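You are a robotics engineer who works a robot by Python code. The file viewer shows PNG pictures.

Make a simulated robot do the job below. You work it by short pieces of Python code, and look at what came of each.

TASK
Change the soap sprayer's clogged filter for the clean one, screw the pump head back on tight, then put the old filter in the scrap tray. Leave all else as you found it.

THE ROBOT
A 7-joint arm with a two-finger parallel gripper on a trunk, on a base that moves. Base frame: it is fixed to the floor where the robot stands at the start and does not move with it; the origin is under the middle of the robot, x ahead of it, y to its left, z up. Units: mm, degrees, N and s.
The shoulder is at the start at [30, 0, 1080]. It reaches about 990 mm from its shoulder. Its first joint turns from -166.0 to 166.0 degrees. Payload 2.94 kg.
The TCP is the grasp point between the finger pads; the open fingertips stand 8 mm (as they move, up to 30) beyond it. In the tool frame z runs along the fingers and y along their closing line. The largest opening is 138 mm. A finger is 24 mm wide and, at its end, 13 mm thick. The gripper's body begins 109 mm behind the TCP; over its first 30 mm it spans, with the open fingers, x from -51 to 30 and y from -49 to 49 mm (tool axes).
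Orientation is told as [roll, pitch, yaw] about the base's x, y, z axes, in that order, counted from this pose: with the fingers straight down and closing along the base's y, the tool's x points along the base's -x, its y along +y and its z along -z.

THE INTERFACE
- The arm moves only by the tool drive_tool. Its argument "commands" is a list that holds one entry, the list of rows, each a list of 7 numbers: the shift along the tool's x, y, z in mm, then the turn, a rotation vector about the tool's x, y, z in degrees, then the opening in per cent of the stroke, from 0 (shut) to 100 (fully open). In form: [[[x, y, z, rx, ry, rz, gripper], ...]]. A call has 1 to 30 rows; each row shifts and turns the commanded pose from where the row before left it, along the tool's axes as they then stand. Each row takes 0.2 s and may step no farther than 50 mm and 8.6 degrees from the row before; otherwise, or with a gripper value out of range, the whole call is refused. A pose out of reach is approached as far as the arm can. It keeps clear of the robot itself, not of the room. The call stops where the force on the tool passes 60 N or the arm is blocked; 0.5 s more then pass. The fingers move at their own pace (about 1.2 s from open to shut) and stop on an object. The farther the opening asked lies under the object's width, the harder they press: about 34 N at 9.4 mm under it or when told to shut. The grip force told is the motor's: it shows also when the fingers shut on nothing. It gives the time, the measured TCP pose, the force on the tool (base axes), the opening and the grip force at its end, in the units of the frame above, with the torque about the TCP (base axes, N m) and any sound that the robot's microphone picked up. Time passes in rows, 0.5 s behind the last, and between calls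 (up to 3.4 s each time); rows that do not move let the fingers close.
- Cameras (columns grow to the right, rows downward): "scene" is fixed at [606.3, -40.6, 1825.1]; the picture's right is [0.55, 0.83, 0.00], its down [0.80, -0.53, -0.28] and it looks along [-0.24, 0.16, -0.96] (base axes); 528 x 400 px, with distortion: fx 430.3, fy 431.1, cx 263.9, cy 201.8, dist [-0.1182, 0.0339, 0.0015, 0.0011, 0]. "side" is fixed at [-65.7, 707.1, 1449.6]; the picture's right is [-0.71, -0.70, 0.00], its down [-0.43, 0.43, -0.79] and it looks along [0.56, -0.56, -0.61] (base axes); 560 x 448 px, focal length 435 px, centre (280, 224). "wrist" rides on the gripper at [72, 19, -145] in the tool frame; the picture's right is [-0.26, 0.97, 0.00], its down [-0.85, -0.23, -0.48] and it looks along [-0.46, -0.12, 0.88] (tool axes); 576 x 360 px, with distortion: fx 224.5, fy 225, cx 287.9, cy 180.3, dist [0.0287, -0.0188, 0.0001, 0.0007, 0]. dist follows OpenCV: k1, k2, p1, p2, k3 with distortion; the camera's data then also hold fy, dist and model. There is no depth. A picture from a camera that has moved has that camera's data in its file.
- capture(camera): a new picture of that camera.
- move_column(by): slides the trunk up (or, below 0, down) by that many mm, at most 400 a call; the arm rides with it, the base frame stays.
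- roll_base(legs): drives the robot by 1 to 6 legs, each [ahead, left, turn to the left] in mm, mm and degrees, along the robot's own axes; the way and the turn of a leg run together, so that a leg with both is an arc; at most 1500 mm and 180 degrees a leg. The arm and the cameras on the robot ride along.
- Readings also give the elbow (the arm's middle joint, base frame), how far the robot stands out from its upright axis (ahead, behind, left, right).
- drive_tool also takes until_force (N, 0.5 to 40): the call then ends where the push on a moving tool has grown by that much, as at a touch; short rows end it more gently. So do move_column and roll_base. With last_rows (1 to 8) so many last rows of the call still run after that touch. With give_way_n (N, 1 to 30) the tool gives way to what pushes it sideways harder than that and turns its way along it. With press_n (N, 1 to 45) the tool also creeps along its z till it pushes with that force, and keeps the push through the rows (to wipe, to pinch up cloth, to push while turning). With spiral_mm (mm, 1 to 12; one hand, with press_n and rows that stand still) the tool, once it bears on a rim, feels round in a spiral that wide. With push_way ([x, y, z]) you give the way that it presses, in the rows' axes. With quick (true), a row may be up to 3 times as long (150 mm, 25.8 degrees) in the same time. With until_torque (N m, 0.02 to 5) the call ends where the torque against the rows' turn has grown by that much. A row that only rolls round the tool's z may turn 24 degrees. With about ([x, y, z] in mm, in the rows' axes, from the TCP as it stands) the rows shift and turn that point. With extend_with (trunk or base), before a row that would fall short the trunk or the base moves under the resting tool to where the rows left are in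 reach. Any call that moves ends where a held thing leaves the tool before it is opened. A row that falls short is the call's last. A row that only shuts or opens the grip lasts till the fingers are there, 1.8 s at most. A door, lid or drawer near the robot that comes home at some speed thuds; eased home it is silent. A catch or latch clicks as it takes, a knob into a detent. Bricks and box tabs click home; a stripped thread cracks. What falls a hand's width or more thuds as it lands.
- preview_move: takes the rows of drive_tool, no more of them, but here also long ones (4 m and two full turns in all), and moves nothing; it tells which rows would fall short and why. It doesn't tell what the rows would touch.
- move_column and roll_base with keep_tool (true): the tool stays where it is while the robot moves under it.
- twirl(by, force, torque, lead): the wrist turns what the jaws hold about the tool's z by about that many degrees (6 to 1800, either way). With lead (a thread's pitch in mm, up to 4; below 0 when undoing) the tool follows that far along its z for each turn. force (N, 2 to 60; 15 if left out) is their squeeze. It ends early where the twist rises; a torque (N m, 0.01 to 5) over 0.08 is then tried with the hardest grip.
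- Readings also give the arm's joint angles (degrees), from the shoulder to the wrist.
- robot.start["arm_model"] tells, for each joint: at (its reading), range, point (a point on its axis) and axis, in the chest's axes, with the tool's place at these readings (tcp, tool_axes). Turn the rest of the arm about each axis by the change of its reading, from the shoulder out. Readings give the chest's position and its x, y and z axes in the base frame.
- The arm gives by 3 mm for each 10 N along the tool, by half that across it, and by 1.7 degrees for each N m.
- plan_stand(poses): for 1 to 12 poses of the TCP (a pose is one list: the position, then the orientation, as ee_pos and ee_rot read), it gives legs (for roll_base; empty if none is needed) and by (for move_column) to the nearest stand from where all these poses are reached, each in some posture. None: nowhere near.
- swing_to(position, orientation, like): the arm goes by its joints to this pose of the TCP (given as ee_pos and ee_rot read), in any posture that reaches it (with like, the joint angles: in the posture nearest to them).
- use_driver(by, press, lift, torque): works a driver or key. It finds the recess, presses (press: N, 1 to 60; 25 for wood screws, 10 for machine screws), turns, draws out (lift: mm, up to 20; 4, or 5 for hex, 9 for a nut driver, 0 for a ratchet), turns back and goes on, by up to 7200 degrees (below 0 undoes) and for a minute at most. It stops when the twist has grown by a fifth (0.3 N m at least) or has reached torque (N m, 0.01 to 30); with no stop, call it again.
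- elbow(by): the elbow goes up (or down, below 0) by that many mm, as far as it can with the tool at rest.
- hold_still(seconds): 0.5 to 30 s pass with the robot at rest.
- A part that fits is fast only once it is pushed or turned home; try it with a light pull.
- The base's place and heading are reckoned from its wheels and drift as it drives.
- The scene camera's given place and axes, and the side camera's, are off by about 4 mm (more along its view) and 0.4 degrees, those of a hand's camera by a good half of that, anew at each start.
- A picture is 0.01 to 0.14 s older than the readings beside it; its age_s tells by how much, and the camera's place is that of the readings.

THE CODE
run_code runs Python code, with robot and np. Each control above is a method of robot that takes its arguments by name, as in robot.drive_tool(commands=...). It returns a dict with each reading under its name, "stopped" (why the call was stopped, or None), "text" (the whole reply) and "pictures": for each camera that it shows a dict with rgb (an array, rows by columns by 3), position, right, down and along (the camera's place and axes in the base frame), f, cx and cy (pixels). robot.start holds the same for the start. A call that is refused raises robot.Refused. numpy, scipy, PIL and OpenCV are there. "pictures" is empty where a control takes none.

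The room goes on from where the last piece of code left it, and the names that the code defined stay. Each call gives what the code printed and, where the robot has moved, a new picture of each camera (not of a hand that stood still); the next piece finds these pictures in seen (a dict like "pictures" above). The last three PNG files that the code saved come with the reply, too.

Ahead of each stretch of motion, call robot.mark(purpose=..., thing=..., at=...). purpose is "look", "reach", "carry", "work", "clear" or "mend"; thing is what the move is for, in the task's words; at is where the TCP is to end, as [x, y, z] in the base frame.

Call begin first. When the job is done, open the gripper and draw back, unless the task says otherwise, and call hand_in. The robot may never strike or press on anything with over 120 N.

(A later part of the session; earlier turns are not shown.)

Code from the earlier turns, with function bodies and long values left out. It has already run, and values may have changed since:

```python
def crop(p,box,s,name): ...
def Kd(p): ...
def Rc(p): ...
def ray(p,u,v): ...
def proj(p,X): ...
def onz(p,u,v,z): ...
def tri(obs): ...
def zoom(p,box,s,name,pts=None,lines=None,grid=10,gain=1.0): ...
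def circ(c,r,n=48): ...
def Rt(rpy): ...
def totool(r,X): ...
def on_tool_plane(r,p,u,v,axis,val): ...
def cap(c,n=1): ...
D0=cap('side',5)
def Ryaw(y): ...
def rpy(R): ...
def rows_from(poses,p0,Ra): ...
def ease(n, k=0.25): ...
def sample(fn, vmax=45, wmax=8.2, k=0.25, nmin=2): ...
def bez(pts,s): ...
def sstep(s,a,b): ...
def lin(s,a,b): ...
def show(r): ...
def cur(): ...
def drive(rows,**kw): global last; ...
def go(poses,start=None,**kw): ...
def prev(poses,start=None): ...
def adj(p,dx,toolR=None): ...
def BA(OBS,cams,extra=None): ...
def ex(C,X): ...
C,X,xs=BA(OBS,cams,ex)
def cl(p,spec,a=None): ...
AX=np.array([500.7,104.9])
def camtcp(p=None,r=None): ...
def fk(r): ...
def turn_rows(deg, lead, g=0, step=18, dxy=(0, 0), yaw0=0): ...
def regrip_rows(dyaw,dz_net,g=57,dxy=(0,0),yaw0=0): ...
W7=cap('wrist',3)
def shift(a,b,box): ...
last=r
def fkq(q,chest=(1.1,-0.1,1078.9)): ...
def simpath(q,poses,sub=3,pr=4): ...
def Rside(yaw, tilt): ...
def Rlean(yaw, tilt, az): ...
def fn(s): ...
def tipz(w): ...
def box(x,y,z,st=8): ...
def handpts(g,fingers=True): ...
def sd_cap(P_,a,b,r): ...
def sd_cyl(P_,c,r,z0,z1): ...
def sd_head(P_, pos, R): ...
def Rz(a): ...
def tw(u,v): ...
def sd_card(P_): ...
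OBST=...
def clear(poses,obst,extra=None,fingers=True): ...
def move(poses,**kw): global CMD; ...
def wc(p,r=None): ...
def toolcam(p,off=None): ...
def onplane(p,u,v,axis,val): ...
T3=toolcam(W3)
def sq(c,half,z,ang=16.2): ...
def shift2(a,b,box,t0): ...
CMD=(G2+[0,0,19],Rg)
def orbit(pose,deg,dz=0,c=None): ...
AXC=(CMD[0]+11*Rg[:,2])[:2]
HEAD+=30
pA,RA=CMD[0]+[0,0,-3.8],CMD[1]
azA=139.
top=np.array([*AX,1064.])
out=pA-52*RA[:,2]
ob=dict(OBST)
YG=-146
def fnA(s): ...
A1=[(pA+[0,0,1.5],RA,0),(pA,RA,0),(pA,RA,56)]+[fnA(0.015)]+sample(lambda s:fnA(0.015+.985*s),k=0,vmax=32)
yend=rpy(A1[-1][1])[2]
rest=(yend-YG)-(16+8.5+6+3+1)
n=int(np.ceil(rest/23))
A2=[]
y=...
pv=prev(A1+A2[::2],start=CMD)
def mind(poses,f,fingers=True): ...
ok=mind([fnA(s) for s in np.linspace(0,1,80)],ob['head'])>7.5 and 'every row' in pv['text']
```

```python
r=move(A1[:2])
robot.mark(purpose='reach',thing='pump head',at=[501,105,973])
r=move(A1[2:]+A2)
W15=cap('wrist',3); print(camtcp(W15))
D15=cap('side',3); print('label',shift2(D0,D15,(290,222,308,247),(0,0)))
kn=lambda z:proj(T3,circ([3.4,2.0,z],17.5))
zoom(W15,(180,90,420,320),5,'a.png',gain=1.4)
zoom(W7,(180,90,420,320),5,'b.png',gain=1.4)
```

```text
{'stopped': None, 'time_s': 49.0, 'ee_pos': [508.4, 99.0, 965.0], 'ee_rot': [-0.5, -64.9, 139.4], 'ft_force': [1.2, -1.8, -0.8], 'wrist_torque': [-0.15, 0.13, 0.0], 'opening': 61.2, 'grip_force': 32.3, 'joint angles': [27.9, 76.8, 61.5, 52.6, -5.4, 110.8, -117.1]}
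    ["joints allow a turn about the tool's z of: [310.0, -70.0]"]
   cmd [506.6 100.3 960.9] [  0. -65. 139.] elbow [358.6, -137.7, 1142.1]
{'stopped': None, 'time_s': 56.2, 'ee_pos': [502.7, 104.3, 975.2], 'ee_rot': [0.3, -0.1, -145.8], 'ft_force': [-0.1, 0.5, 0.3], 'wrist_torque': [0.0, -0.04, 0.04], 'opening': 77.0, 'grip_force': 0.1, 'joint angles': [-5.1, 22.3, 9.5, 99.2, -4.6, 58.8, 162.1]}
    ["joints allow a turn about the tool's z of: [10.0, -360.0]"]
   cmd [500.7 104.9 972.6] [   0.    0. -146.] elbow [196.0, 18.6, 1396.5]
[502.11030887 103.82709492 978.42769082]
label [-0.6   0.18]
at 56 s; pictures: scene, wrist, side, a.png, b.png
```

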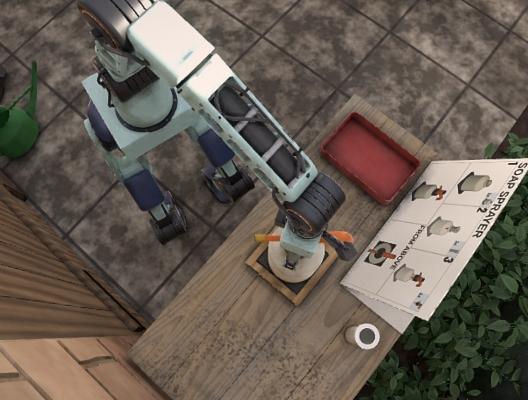

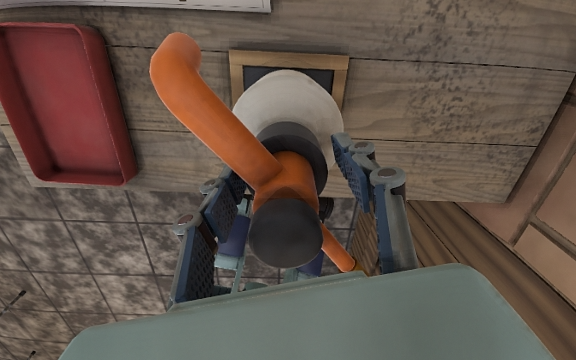

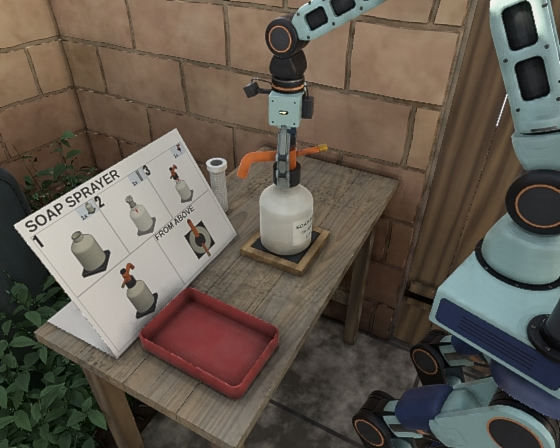

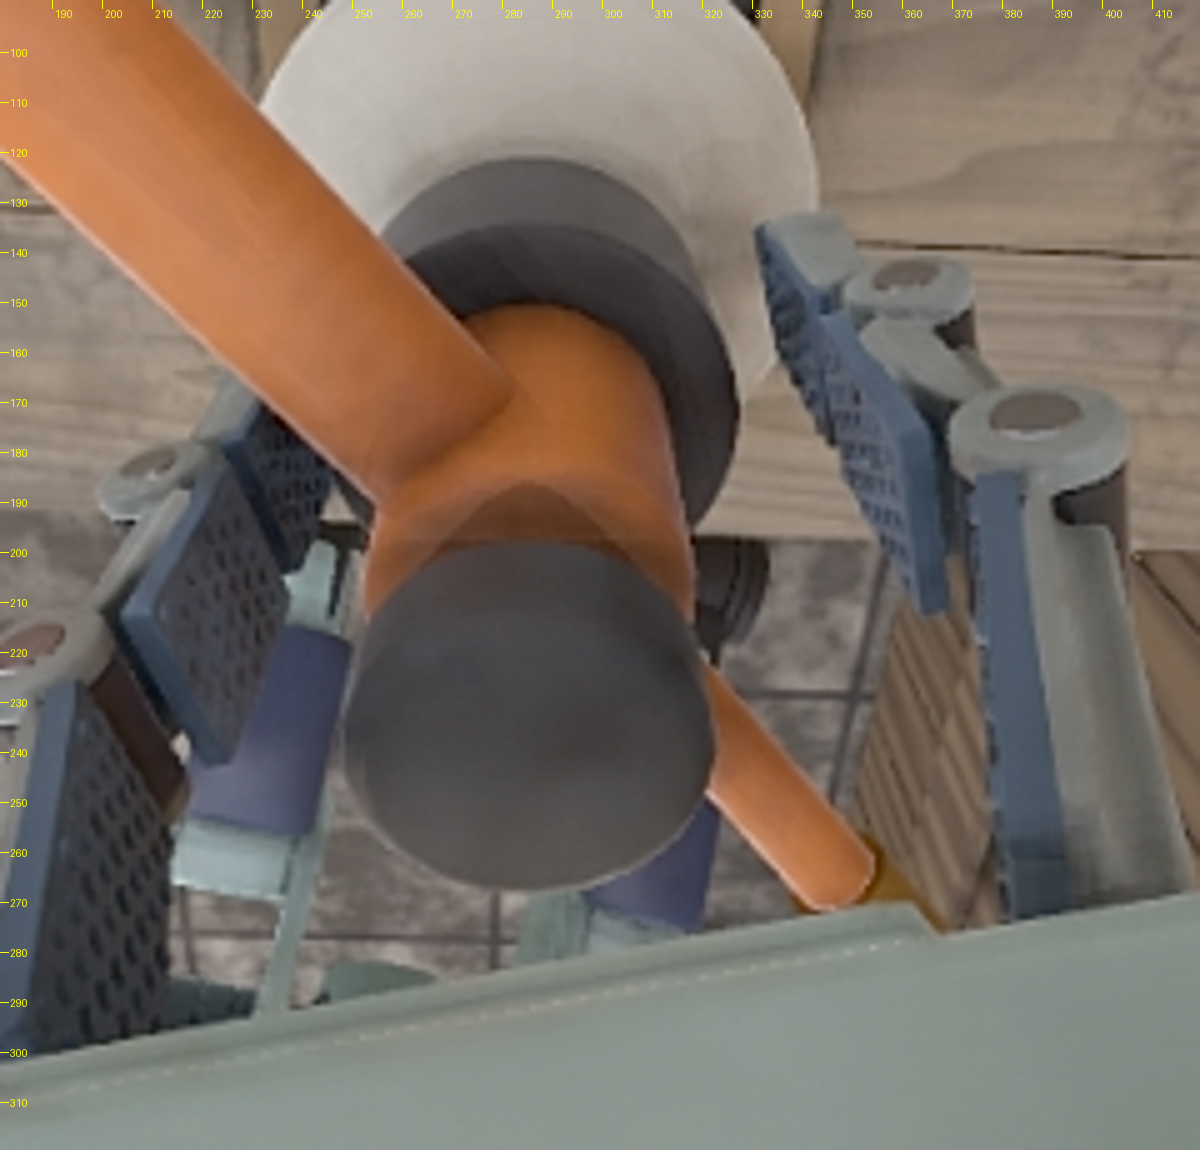

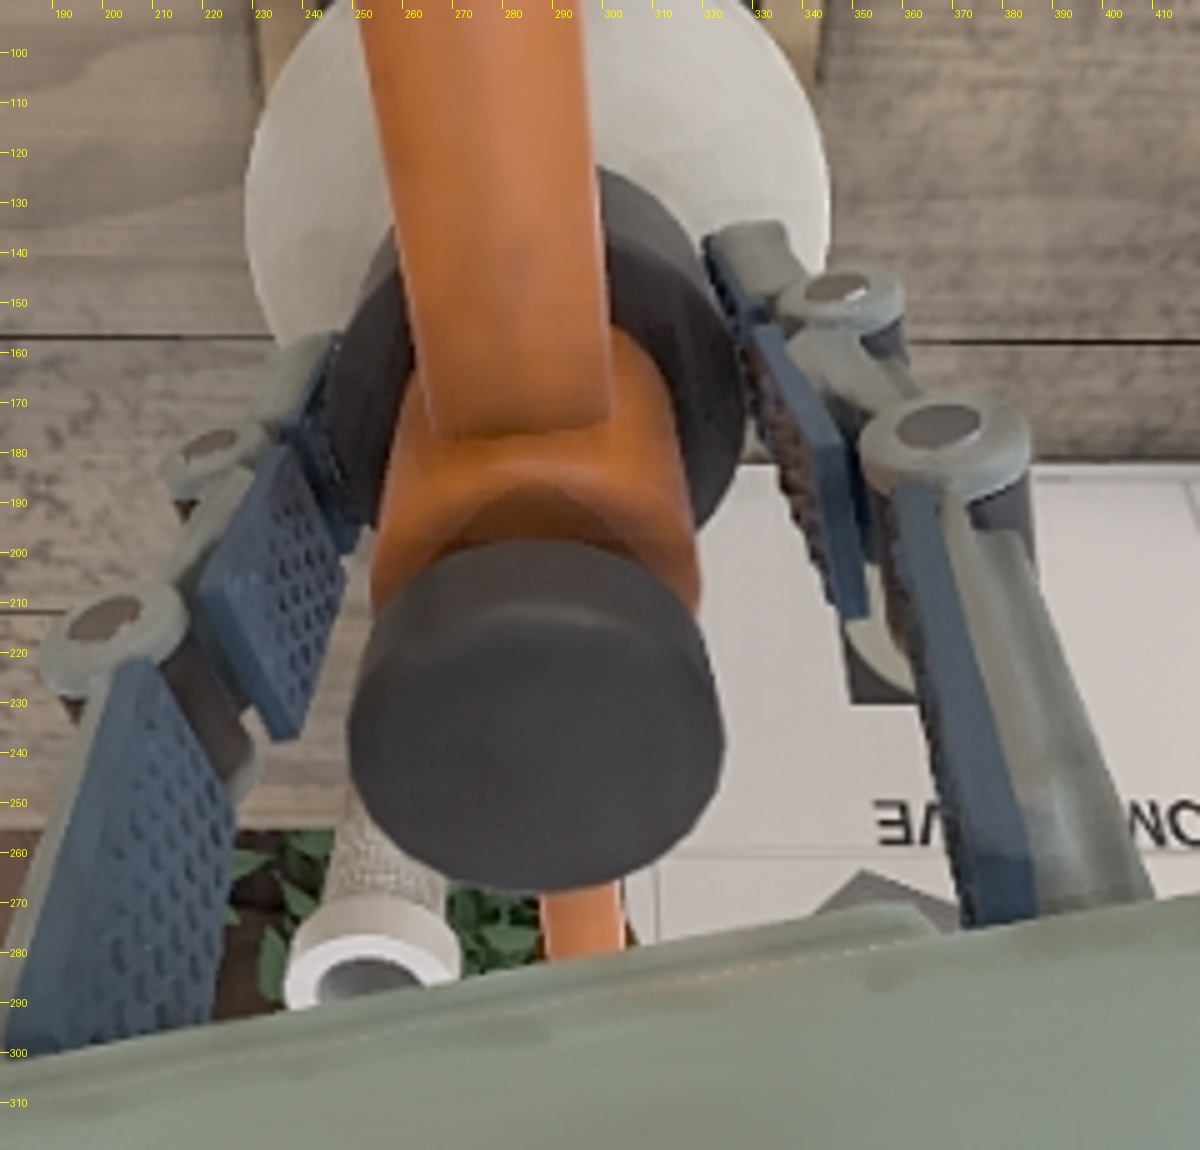

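```python
pc=CMD[0]-0.5*CMD[1][:,1]; CMD_YAW=-146.
r=move([(pc,CMD[1],48),(pc,CMD[1],0)])
robot.mark(purpose='work',thing='pump head',at=[501,105,978])
def twist(deg,dz,dxy=(0,0),g=0,step=18,**kw):
    global CMD,CMD_YAW,HEAD
    n=int(np.ceil(abs(deg)/step))+2; p=CMD[0].copy()
    r=move([(p+np.array([*dxy,dz])*s,Ryaw(CMD_YAW+deg*s),g) for s in ease(n,.2)],**kw)
    if not r['stopped']: CMD_YAW+=deg; HEAD+=deg
    return r
r=twist(150,150/90+3.3,until_torque=0.8)
D16=cap('side',4); print(HEAD,'label',shift2(D0,D16,(290,222,308,247),(0,0)))
```

```text
{'stopped': None, 'time_s': 57.5, 'ee_pos': [502.3, 104.8, 975.3], 'ee_rot': [0.3, 0.0, -145.9], 'ft_force': [0.7, -0.4, 0.4], 'wrist_torque': [-0.04, -0.01, -0.02], 'opening': 61.5, 'grip_force': 33.7, 'joint angles': [-5.1, 22.2, 9.5, 99.3, -4.5, 58.7, 162.2]}
    ["joints allow a turn about the tool's z of: [10.0, -360.0]"]
   cmd [500.4 105.3 972.6] [   0.    0. -146.] elbow [193.2, 21.6, 1399.5]
{'stopped': None, 'time_s': 60.1, 'ee_pos': [501.2, 104.5, 978.5], 'ee_rot': [0.1, -0.2, 4.1], 'ft_force': [0.3, 1.0, -0.9], 'wrist_torque': [0.02, -0.02, -0.01], 'opening': 61.5, 'grip_force': 33.5, 'joint angles': [18.2, 26.2, 39.7, 99.2, -18.8, 61.2, 23.6]}
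    ["joints allow a turn about the tool's z of: [160.0, -230.0]"]
   cmd [500.4 105.3 977.6] [0. 0. 4.] elbow [207.9, -35.5, 1391.8]
911.5 label [ 0.24 -0.15]
at 60 s; pictures: scene, wrist, side
```

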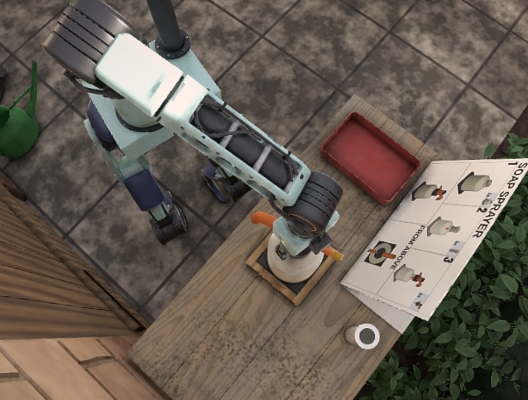

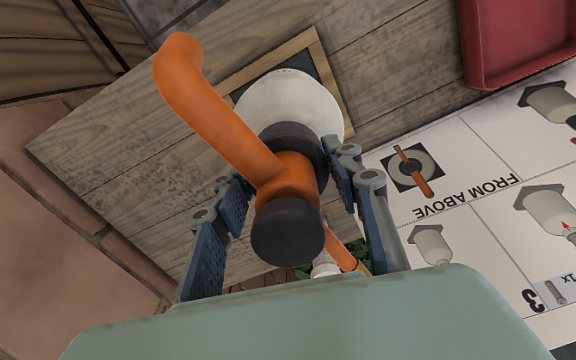

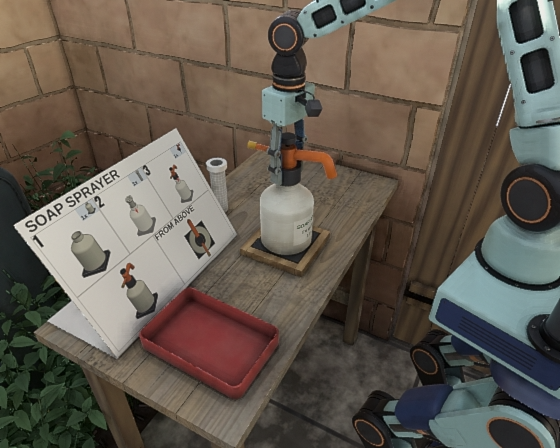

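```python
pc=CMD[0].copy()
r=move([(pc+[0,0,z],CMD[1],0) for z in (2,4,5,5,5)])
D17=cap('side',4); print(HEAD,'label',shift2(D16,D17,(290,222,308,247),(0,0)))
```

```text
{'stopped': None, 'time_s': 61.2, 'ee_pos': [501.2, 104.1, 984.9], 'ee_rot': [0.0, -0.2, 4.0], 'ft_force': [0.9, -1.0, -1.6], 'wrist_torque': [-0.01, -0.02, 0.01], 'opening': 61.5, 'grip_force': 33.6, 'joint angles': [18.2, 25.8, 39.8, 98.8, -18.4, 61.9, 23.5]}
    ['mean force: [0.25, -0.07, -1.36]', "joints allow a turn about the tool's z of: [160.0, -230.0]"]
   cmd [500.4 105.3 982.6] [0. 0. 4.] elbow [209.5, -38.7, 1392.4]
911.5 label [ 0.   -0.03]
at 61 s; pictures: scene, wrist, side
```

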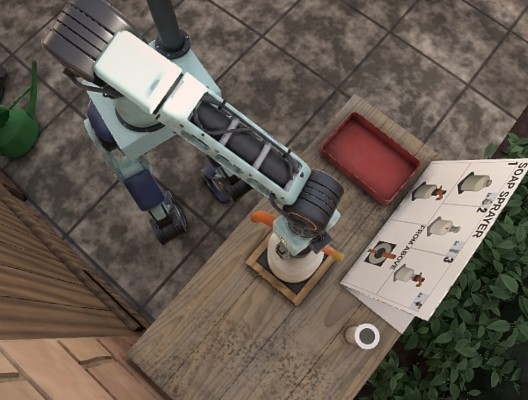

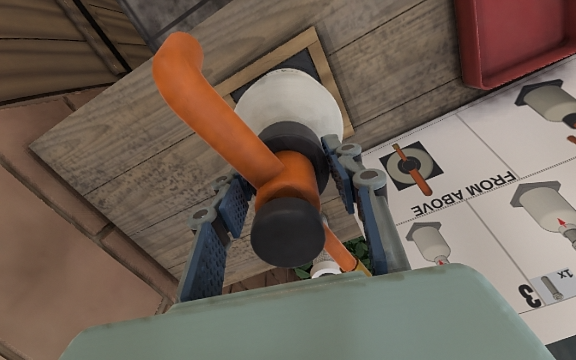

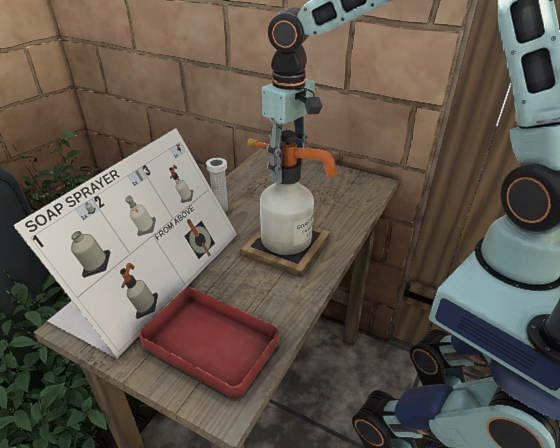

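```python
robot.mark(purpose='carry',thing='pump head',at=[501,105,976])
pc=CMD[0].copy()
r=move([(pc+[0,0,-z],CMD[1],0) for z in (3,5.5,7.2,8.2)],until_force=4)
a_=122.; Rg=Rlean(a_,65,a_); ZC=959.5
G=np.array([*AX,ZC])-11*Rg[:,2]; PRE=G-58*Rg[:,2]
p0=np.array([*AX,974.4])
def fn(s):
    return (bez([p0+[0,0,72],p0+[0,0,128],PRE+[14,-25,150],PRE-45*Rg[:,2],PRE],s),Rlean(4+(a_-4)*lin(s,0,.8),65*lin(s,0.05,.97),a_),57)
ob=dict(OBST); ob['head']=lambda P_:sd_head(P_,np.array([*AX,960.]),Rz(207.6))
clear([fn(s) for s in np.linspace(0,1,60)],ob)
clear([(PRE+(G-PRE)*s,Rg,55) for s in np.linspace(0,1,12)],ob)
B=[(p0,Ryaw(4),57),(p0+[0,0,14],Ryaw(4),57),(p0+[0,0,42],Ryaw(4),57),(p0+[0,0,72],Ryaw(4),57)]+sample(fn,k=0)[:-1]+[fn(.992),fn(1.)]
print(len(B)); simpath(last['joint angles'],B+[(G,Rg,0),(G+[0,0,70],Rg,0),(G+[0,0,140],Rg,0)],pr=3)
pv=prev(B+[(G,Rg,0),(G+[0,0,150],Rg,0)],start=CMD)
```

```text
{'stopped': None, 'time_s': 62.2, 'ee_pos': [502.6, 105.6, 977.8], 'ee_rot': [0.3, 0.0, 4.2], 'ft_force': [0.2, -1.5, 1.9], 'wrist_torque': [0.18, 0.16, 0.0], 'opening': 61.5, 'grip_force': 33.4, 'joint angles': [18.1, 26.5, 39.5, 99.1, -18.6, 61.1, 23.6]}
    ["joints allow a turn about the tool's z of: [160.0, -230.0]"]
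   cmd [500.4 105.3 974.4] [0. 0. 4.] elbow [211.6, -38.0, 1390.2]
clear {'bottle': (44.9, 59), 'neck': (32.0, 59), 'card': (170.2, 59), 'clean': (147.6, 59), 'table': (208.2, 59), 'wall': (68.5, 56), 'head': (17.9, 8)}
clear {'bottle': (17.6, 11), 'neck': (12.3, 11), 'card': (154.7, 11), 'clean': (143.2, 10), 'table': (183.7, 11), 'wall': (73.2, 0), 'head': (8.3, 11)}
23
0 [501. 105. 974.] [ 18.  26.  39. 100. -19.  61.  24.] elbow [ 212.  -36. 1390.] wrist [ 501.  105. 1246.]
3 [ 501.  105. 1046.] [ 19.  22.  41.  93. -15.  71.  21.] elbow [ 188.  -31. 1403.] wrist [ 501.  105. 1318.]
6 [ 506.   96. 1076.] [ 26.  25.  46.  86. -11.  78.  -6.] elbow [ 197.  -53. 1396.] wrist [ 524.   68. 1346.]
9 [ 517.   78. 1090.] [ 32.  32.  51.  78.  -8.  86. -31.] elbow [ 223.  -88. 1372.] wrist [ 560.    9. 1350.]
12 [ 530.   57. 1088.] [ 36.  42.  55.  70.  -7.  92. -55.] elbow [ 253. -125. 1335.] wrist [ 597.  -50. 1328.]
15 [ 540.   42. 1068.] [ 38.  52.  60.  64.  -7.  98. -77.] elbow [ 281. -157. 1287.] wrist [ 628. -100. 1283.]
18 [ 544.   35. 1038.] [ 39.  62.  64.  59.  -7. 101. -98.] elbow [ 303. -182. 1233.] wrist [ 652. -137. 1218.]
21 [535.  51. 989.] [  40.   75.   66.   58.   -3.  103. -109.] elbow [ 320. -202. 1159.] wrist [ 665. -158. 1104.]
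24 [ 506.   96. 1034.] [  43.   68.   69.   70.    1.   95. -105.] elbow [ 302. -207. 1200.] wrist [ 637. -113. 1149.]
25 [ 506.   96. 1104.] [  42.   64.   72.   66.    5.  100. -100.] elbow [ 295. -196. 1229.] wrist [ 637. -113. 1219.]
every row is in reach
at 62 s; pictures: scene, wrist, side
```

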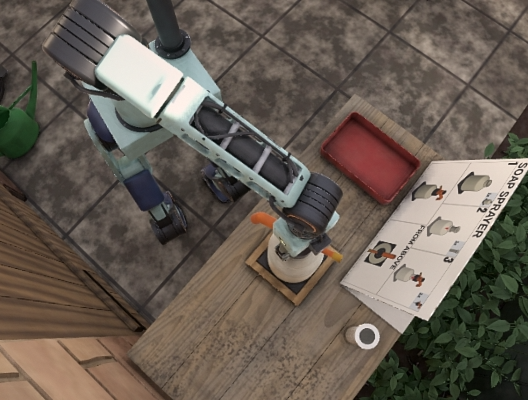

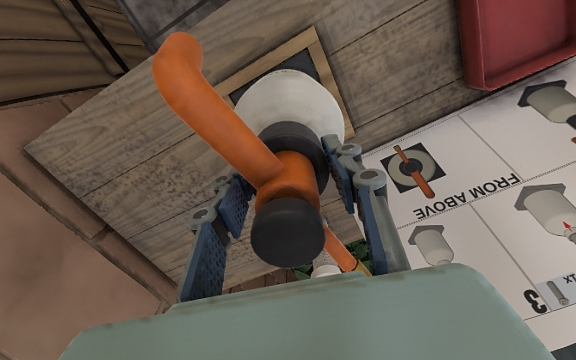

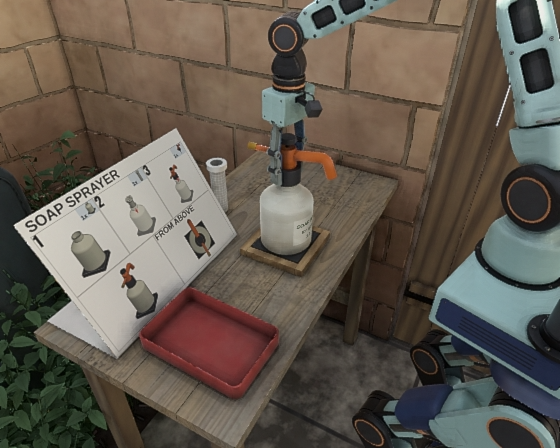

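```python
robot.mark(purpose='reach',thing='pump head',at=G.round().tolist())
pc=CMD[0].copy()
B[0]=(pc,Ryaw(4),57)
r=move(B)
W18=cap('wrist',3); r18=last
zoom(wc(W18),(170,40,410,300),4.5,'a.png',lines=cl(wc(W18),[(1046,17.5),(980,30),(941.5,30)],AX),gain=1.4)
D18=adj(cap('side',4),xs[6:12])
zoom(D18,(235,120,345,220),10,'b.png',lines=cl(D18,[(1045,17.5),(980,30),(941.5,30)],AX),gain=1.4)
```

```text
{'stopped': None, 'time_s': 67.5, 'ee_pos': [534.2, 50.6, 989.9], 'ee_rot': [-0.2, -64.9, 122.5], 'ft_force': [0.1, -0.2, 0.3], 'wrist_torque': [0.01, -0.02, -0.01], 'opening': 78.1, 'grip_force': 0.1, 'joint angles': [40.5, 77.4, 70.7, 57.4, -7.3, 103.1, -106.6]}
    ["joints allow a turn about the tool's z of: [310.0, -90.0]"]
   cmd [533.8  51.9 988.7] [  0. -65. 122.] elbow [317.3, -202.9, 1148.2]
at 68 s; pictures: scene, wrist, side, a.png, b.png
```

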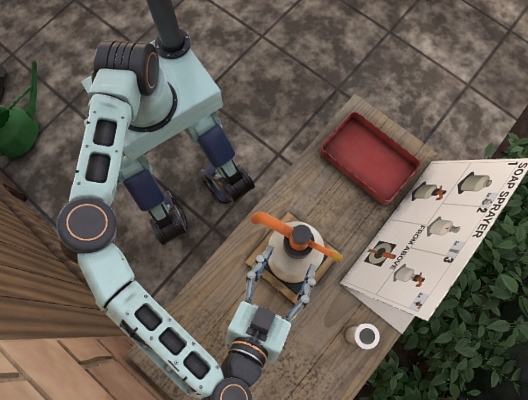

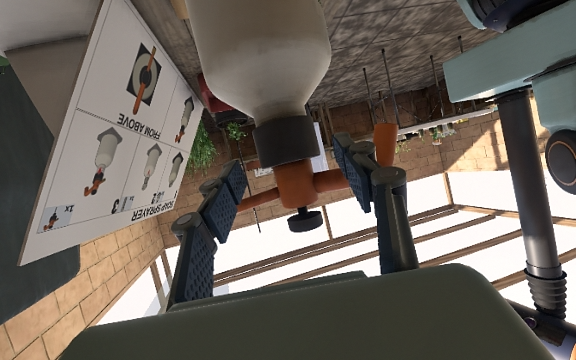

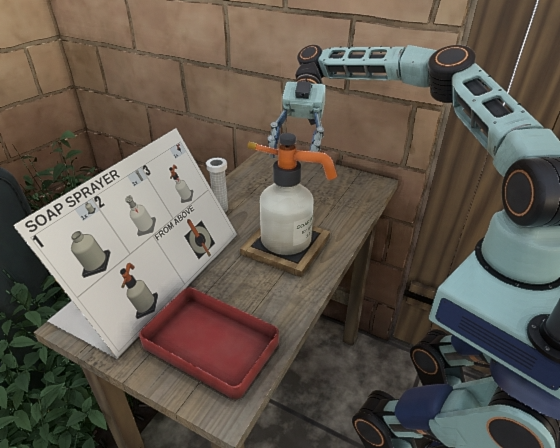

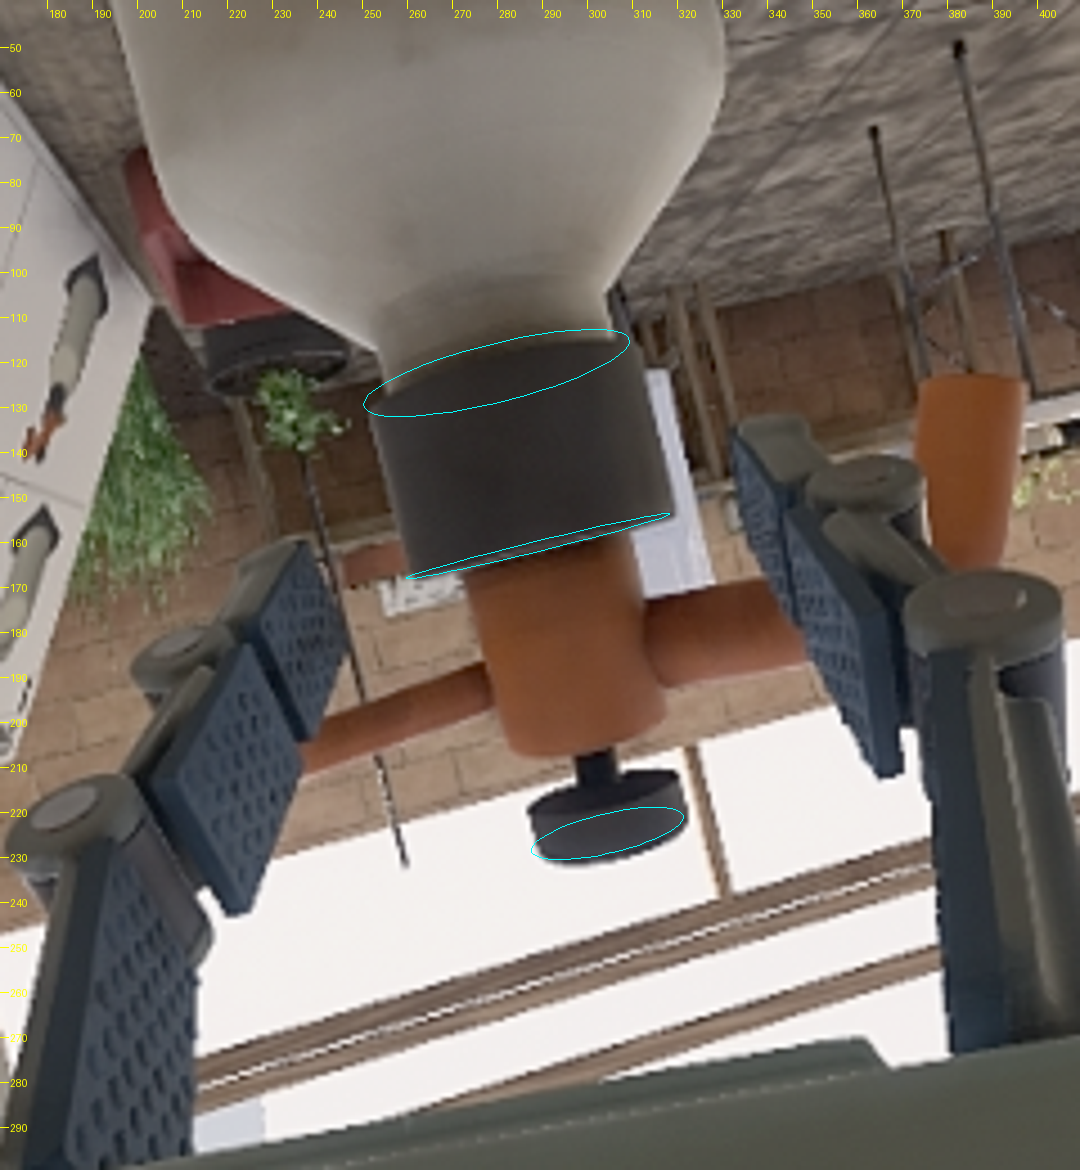

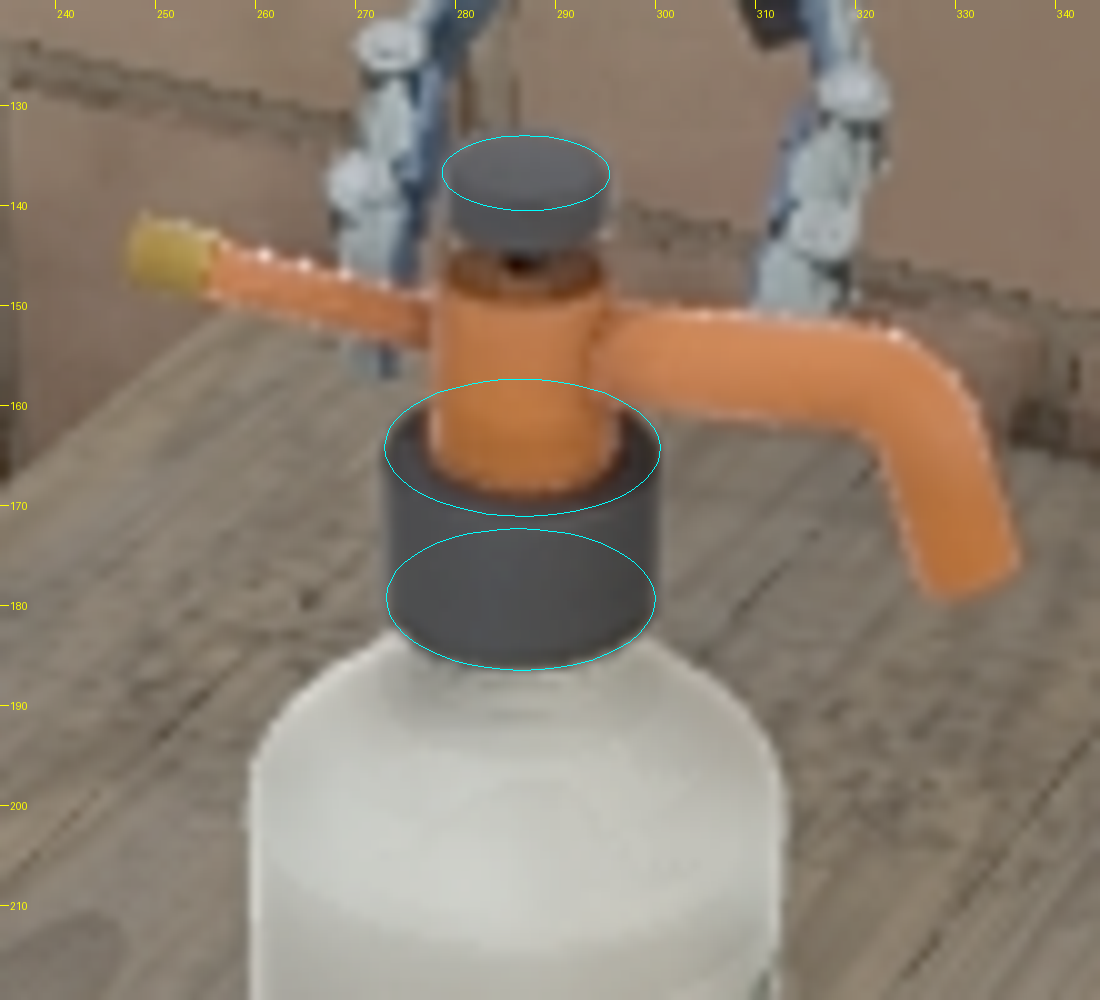

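```python
G1=G-1.2*Rg[:,1]+[0,0,-0.8]
pa=CMD[0].copy()
r=move(sample(lambda s:(pa+(G1-pa)*s,Rg,57-3*s),vmax=18)+[(G1,Rg,46),(G1,Rg,0)])
W19=cap('wrist',3); r19=last; D19=cap('side',4); S19=cap('scene',4)
robot.mark(purpose='carry',thing='pump head',at=[600,-140,790])
r=move([(G1+[0,0,z],Rg,0) for z in (2,5,9)],until_force=8)
Dq=cap('side',2); sh=shift2(D19,Dq,(290,222,308,247),(0,-1)); print('label',sh)
if not r['stopped'] and r['ft_force'][2]>-3.2 and abs(sh[1])<0.5:
    r=move(sample(lambda s:(G1+[0,0,9+s*81],Rg,0),vmax=18))
W20=cap('wrist',3); r20=last
zoom(W20,(150,0,410,260),4.5,'a.png',gain=1.5)
D20=adj(cap('side',4),xs[6:12])
zoom(D20,(235,80,345,220),8,'b.png',gain=1.4)
```

```text
{'stopped': None, 'time_s': 69.9, 'ee_pos': [507.6, 96.3, 966.1], 'ee_rot': [-0.1, -64.9, 122.3], 'ft_force': [0.2, 0.1, -0.1], 'wrist_torque': [0.01, -0.01, -0.01], 'opening': 60.8, 'grip_force': 32.9, 'joint angles': [42.9, 76.8, 70.5, 70.6, -7.0, 92.4, -106.0]}
    ['mean force: [0.31, 0.03, 0.03]', "joints allow a turn about the tool's z of: [320.0, -100.0]"]
   cmd [507.   97.1 963.3] [  0. -65. 122.] elbow [307.9, -215.4, 1150.5]
{'stopped': None, 'time_s': 70.9, 'ee_pos': [509.2, 97.4, 974.0], 'ee_rot': [-0.2, -64.9, 122.4], 'ft_force': [-0.5, 0.2, -2.5], 'wrist_torque': [-0.03, 0.01, 0.02], 'opening': 60.8, 'grip_force': 33.3, 'joint angles': [42.8, 76.1, 70.8, 70.3, -6.6, 92.8, -105.5]}
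    ["joints allow a turn about the tool's z of: [320.0, -100.0]"]
   cmd [507.   97.1 972.3] [  0. -65. 122.] elbow [310.4, -216.3, 1154.1]
label [-0.05 -0.24]
{'stopped': None, 'time_s': 72.6, 'ee_pos': [507.9, 95.4, 1054.4], 'ee_rot': [0.0, -64.7, 122.3], 'ft_force': [0.5, -0.7, -1.8], 'wrist_torque': [0.04, 0.0, -0.01], 'opening': 60.8, 'grip_force': 32.4, 'joint angles': [43.2, 69.8, 74.3, 68.5, -1.8, 97.3, -100.6]}
    ["joints allow a turn about the tool's z of: [310.0, -100.0]"]
   cmd [ 507.    97.1 1053.3] [  0. -65. 122.] elbow [301.6, -210.8, 1196.5]
at 73 s; pictures: scene, wrist, side, a.png, b.png
```

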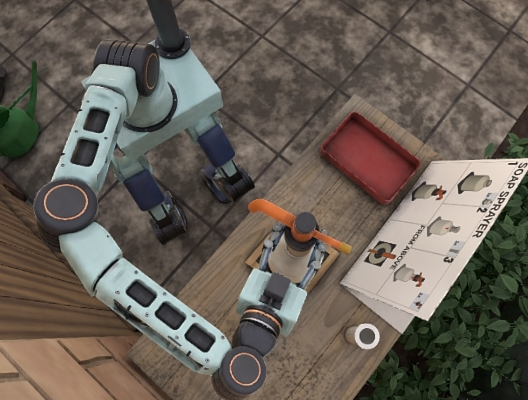

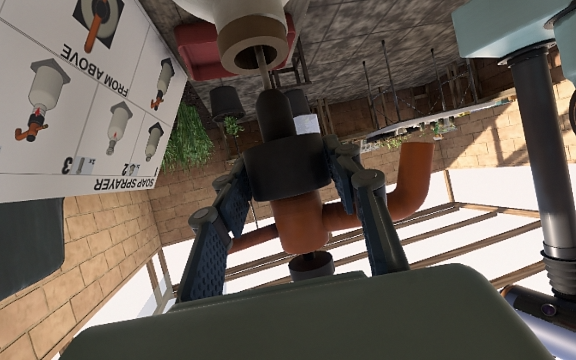

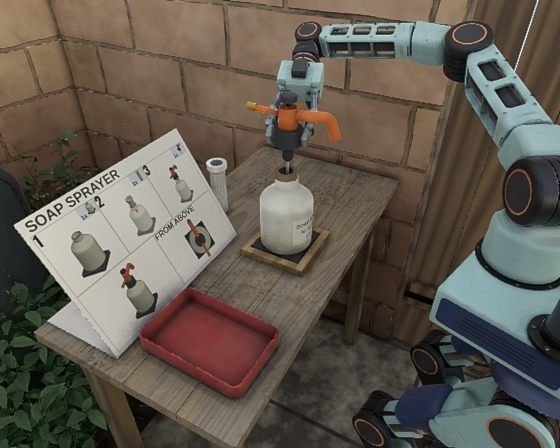

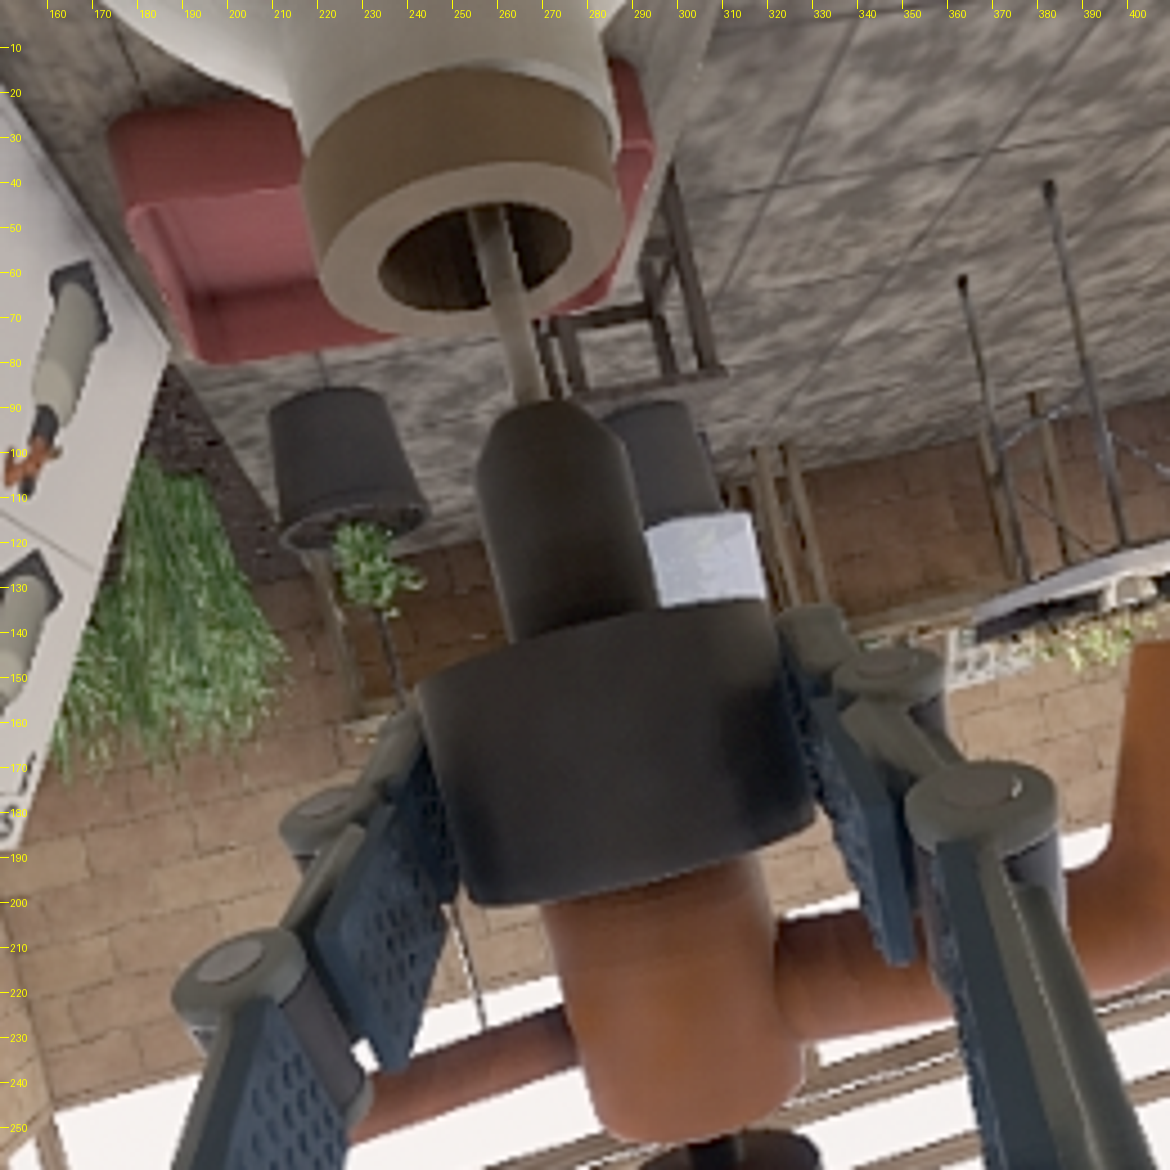

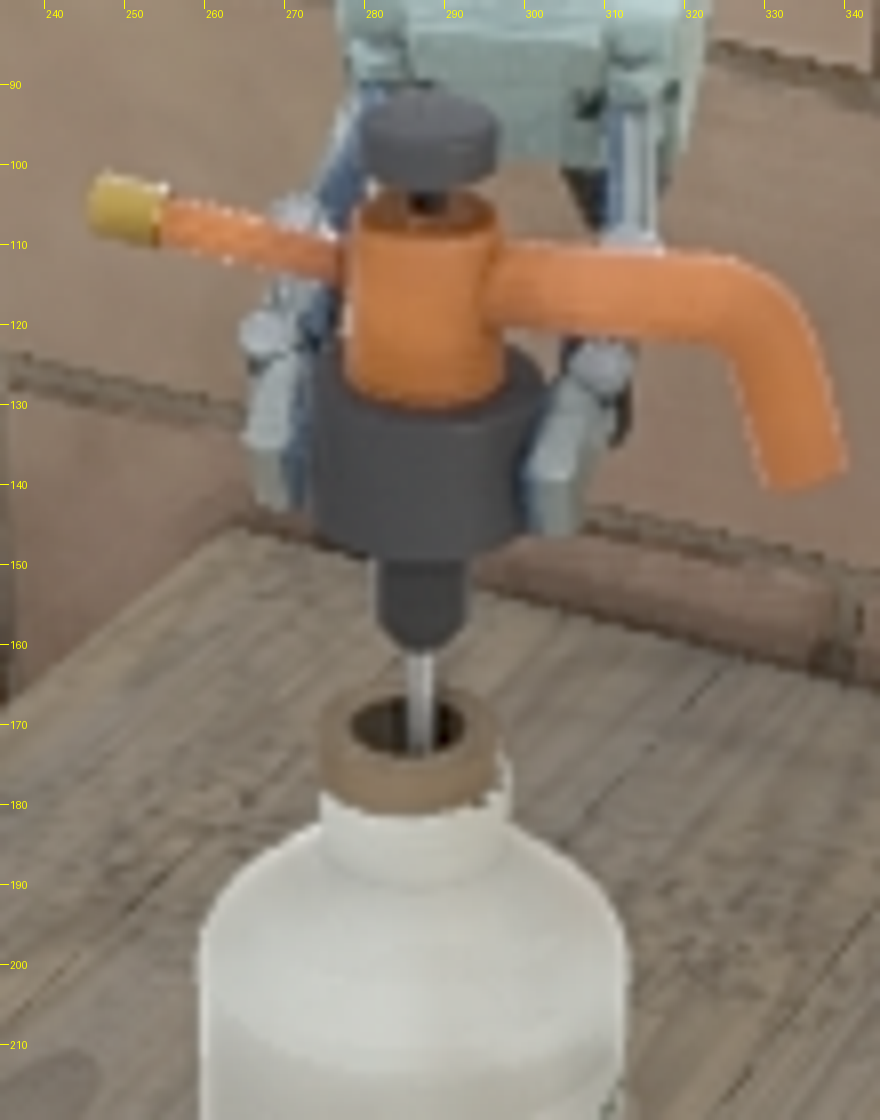

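```python
S20=adj(cap('scene',4),xs[:6])
r=move(sample(lambda s:(G1+[0,0,90+s*48],Rg,0),vmax=18))
W21=cap('wrist',3); r21=last
zoom(W21,(150,0,410,260),4.5,'a.png',gain=1.5)
D21=adj(cap('side',4),xs[6:12]); S21=adj(cap('scene',4),xs[:6])
zoom(D21,(235,60,345,200),8,'b.png',gain=1.4)
```

```text
{'stopped': None, 'time_s': 73.7, 'ee_pos': [507.2, 96.9, 1104.4], 'ee_rot': [-0.1, -64.8, 122.3], 'ft_force': [-0.2, -0.8, -2.3], 'wrist_torque': [-0.03, 0.01, -0.05], 'opening': 60.8, 'grip_force': 33.2, 'joint angles': [42.6, 67.3, 77.5, 65.2, -0.2, 100.6, -96.4]}
    ["joints allow a turn about the tool's z of: [300.0, -110.0]"]
   cmd [ 507.    97.1 1101.3] [  0. -65. 122.] elbow [298.9, -203.5, 1211.4]
at 74 s; pictures: scene, wrist, side, a.png, b.png
```

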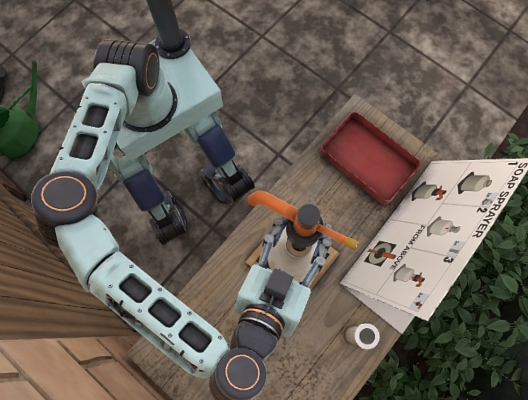

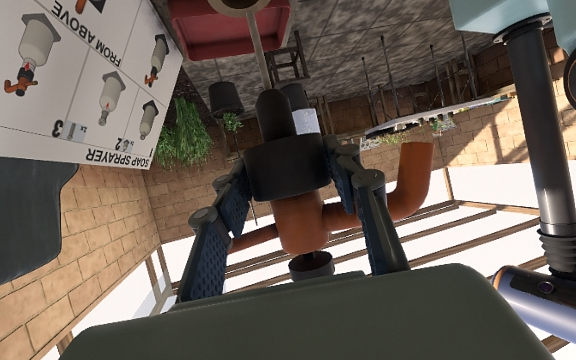

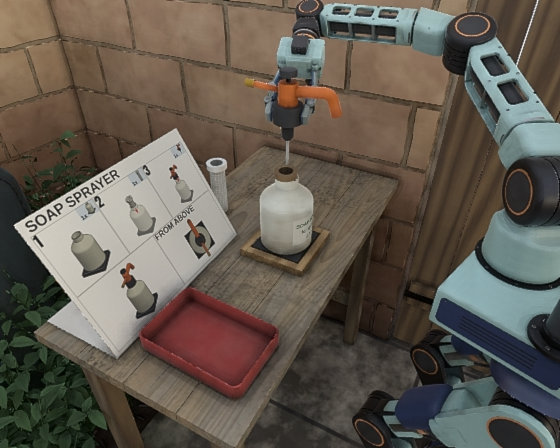

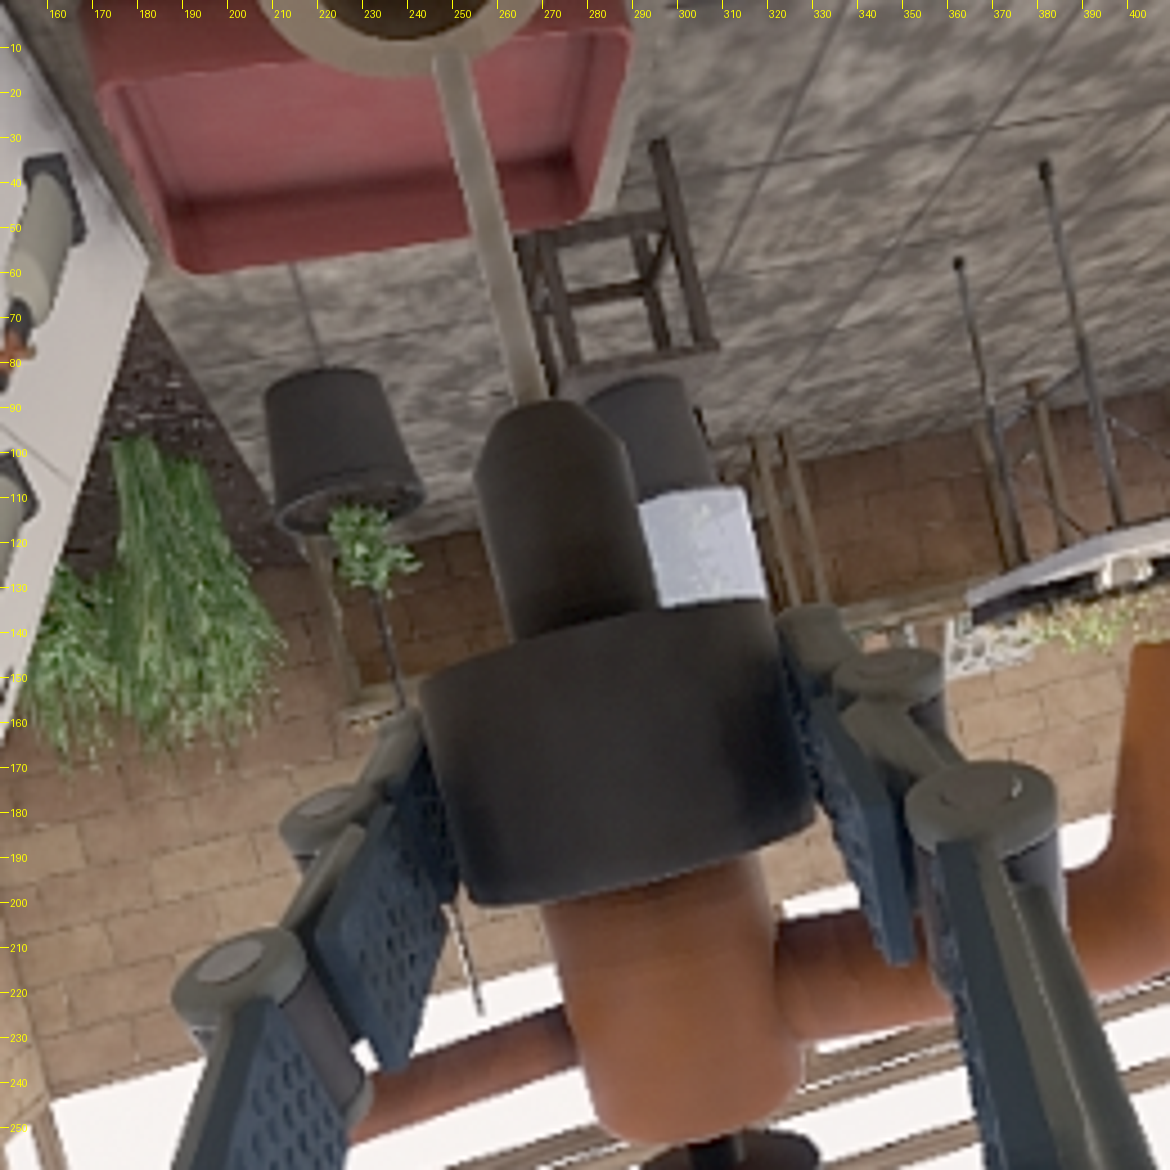

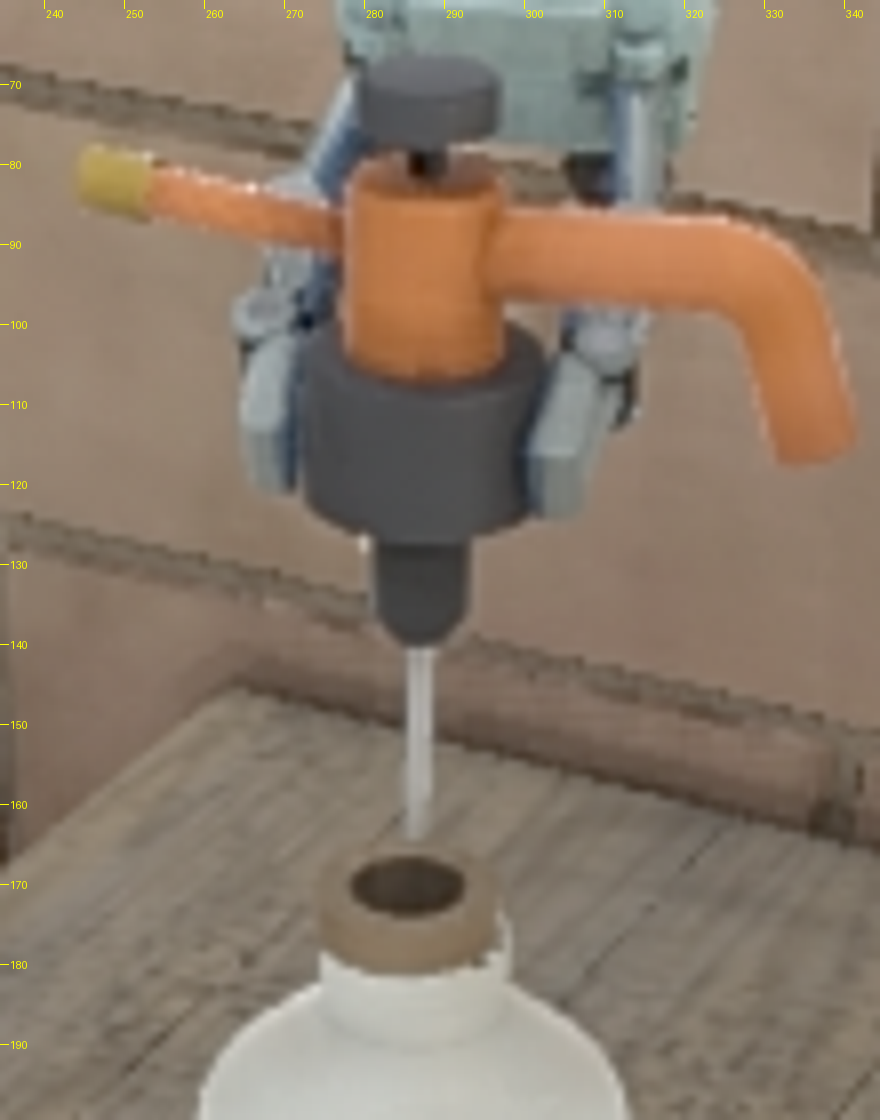

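```python
def onaxis(p,u,v,a=None):
    a=AX if a is None else a; o,d=ray(p,u,v); t=((a-o[:2])@d[:2])/(d[:2]@d[:2]); return (o+t*d).round(1)
print('tube tip',onaxis(D21,286.5,163.7),onaxis(wc(W21),249.5,12.5))
print('cyl end',onaxis(D21,287,139),onaxis(wc(W21),267.5,90.5))
print('knob',onaxis(D21,288.2,69.5))
print('flange top',tri([(D20,285.5,170.2),(wc(W20,r20),255,56)]),onaxis(D21,285.5,170.2))
zoom(S21,(240,180,365,280),9,'a.png',gain=1.4)
OLD=np.array([501.5,106.])
spec=[(964,24.5),(964,15.5),(949,24.5),(949,26),(926,26)]
zoom(D21,(265,155,310,200),20,'b.png',lines=cl(D21,spec,OLD),gain=1.4)
zoom(wc(W20,r20),(200,0,305,85),10,'c.png',lines=cl(wc(W20,r20),spec,OLD),gain=1.4)
```

```text
tube tip [501.1 105.3 981. ] [499.7 104.4 981.2]
cyl end [ 500.8  105.  1039.9] [ 500.4  104.7 1039.5]
knob [ 500.4  104.6 1184. ]
flange top (array([503.1, 106.7, 964.7]), [0.4, 0.4]) [502.6 106.7 964.7]
at 74 s; pictures: a.png, b.png, c.png
```

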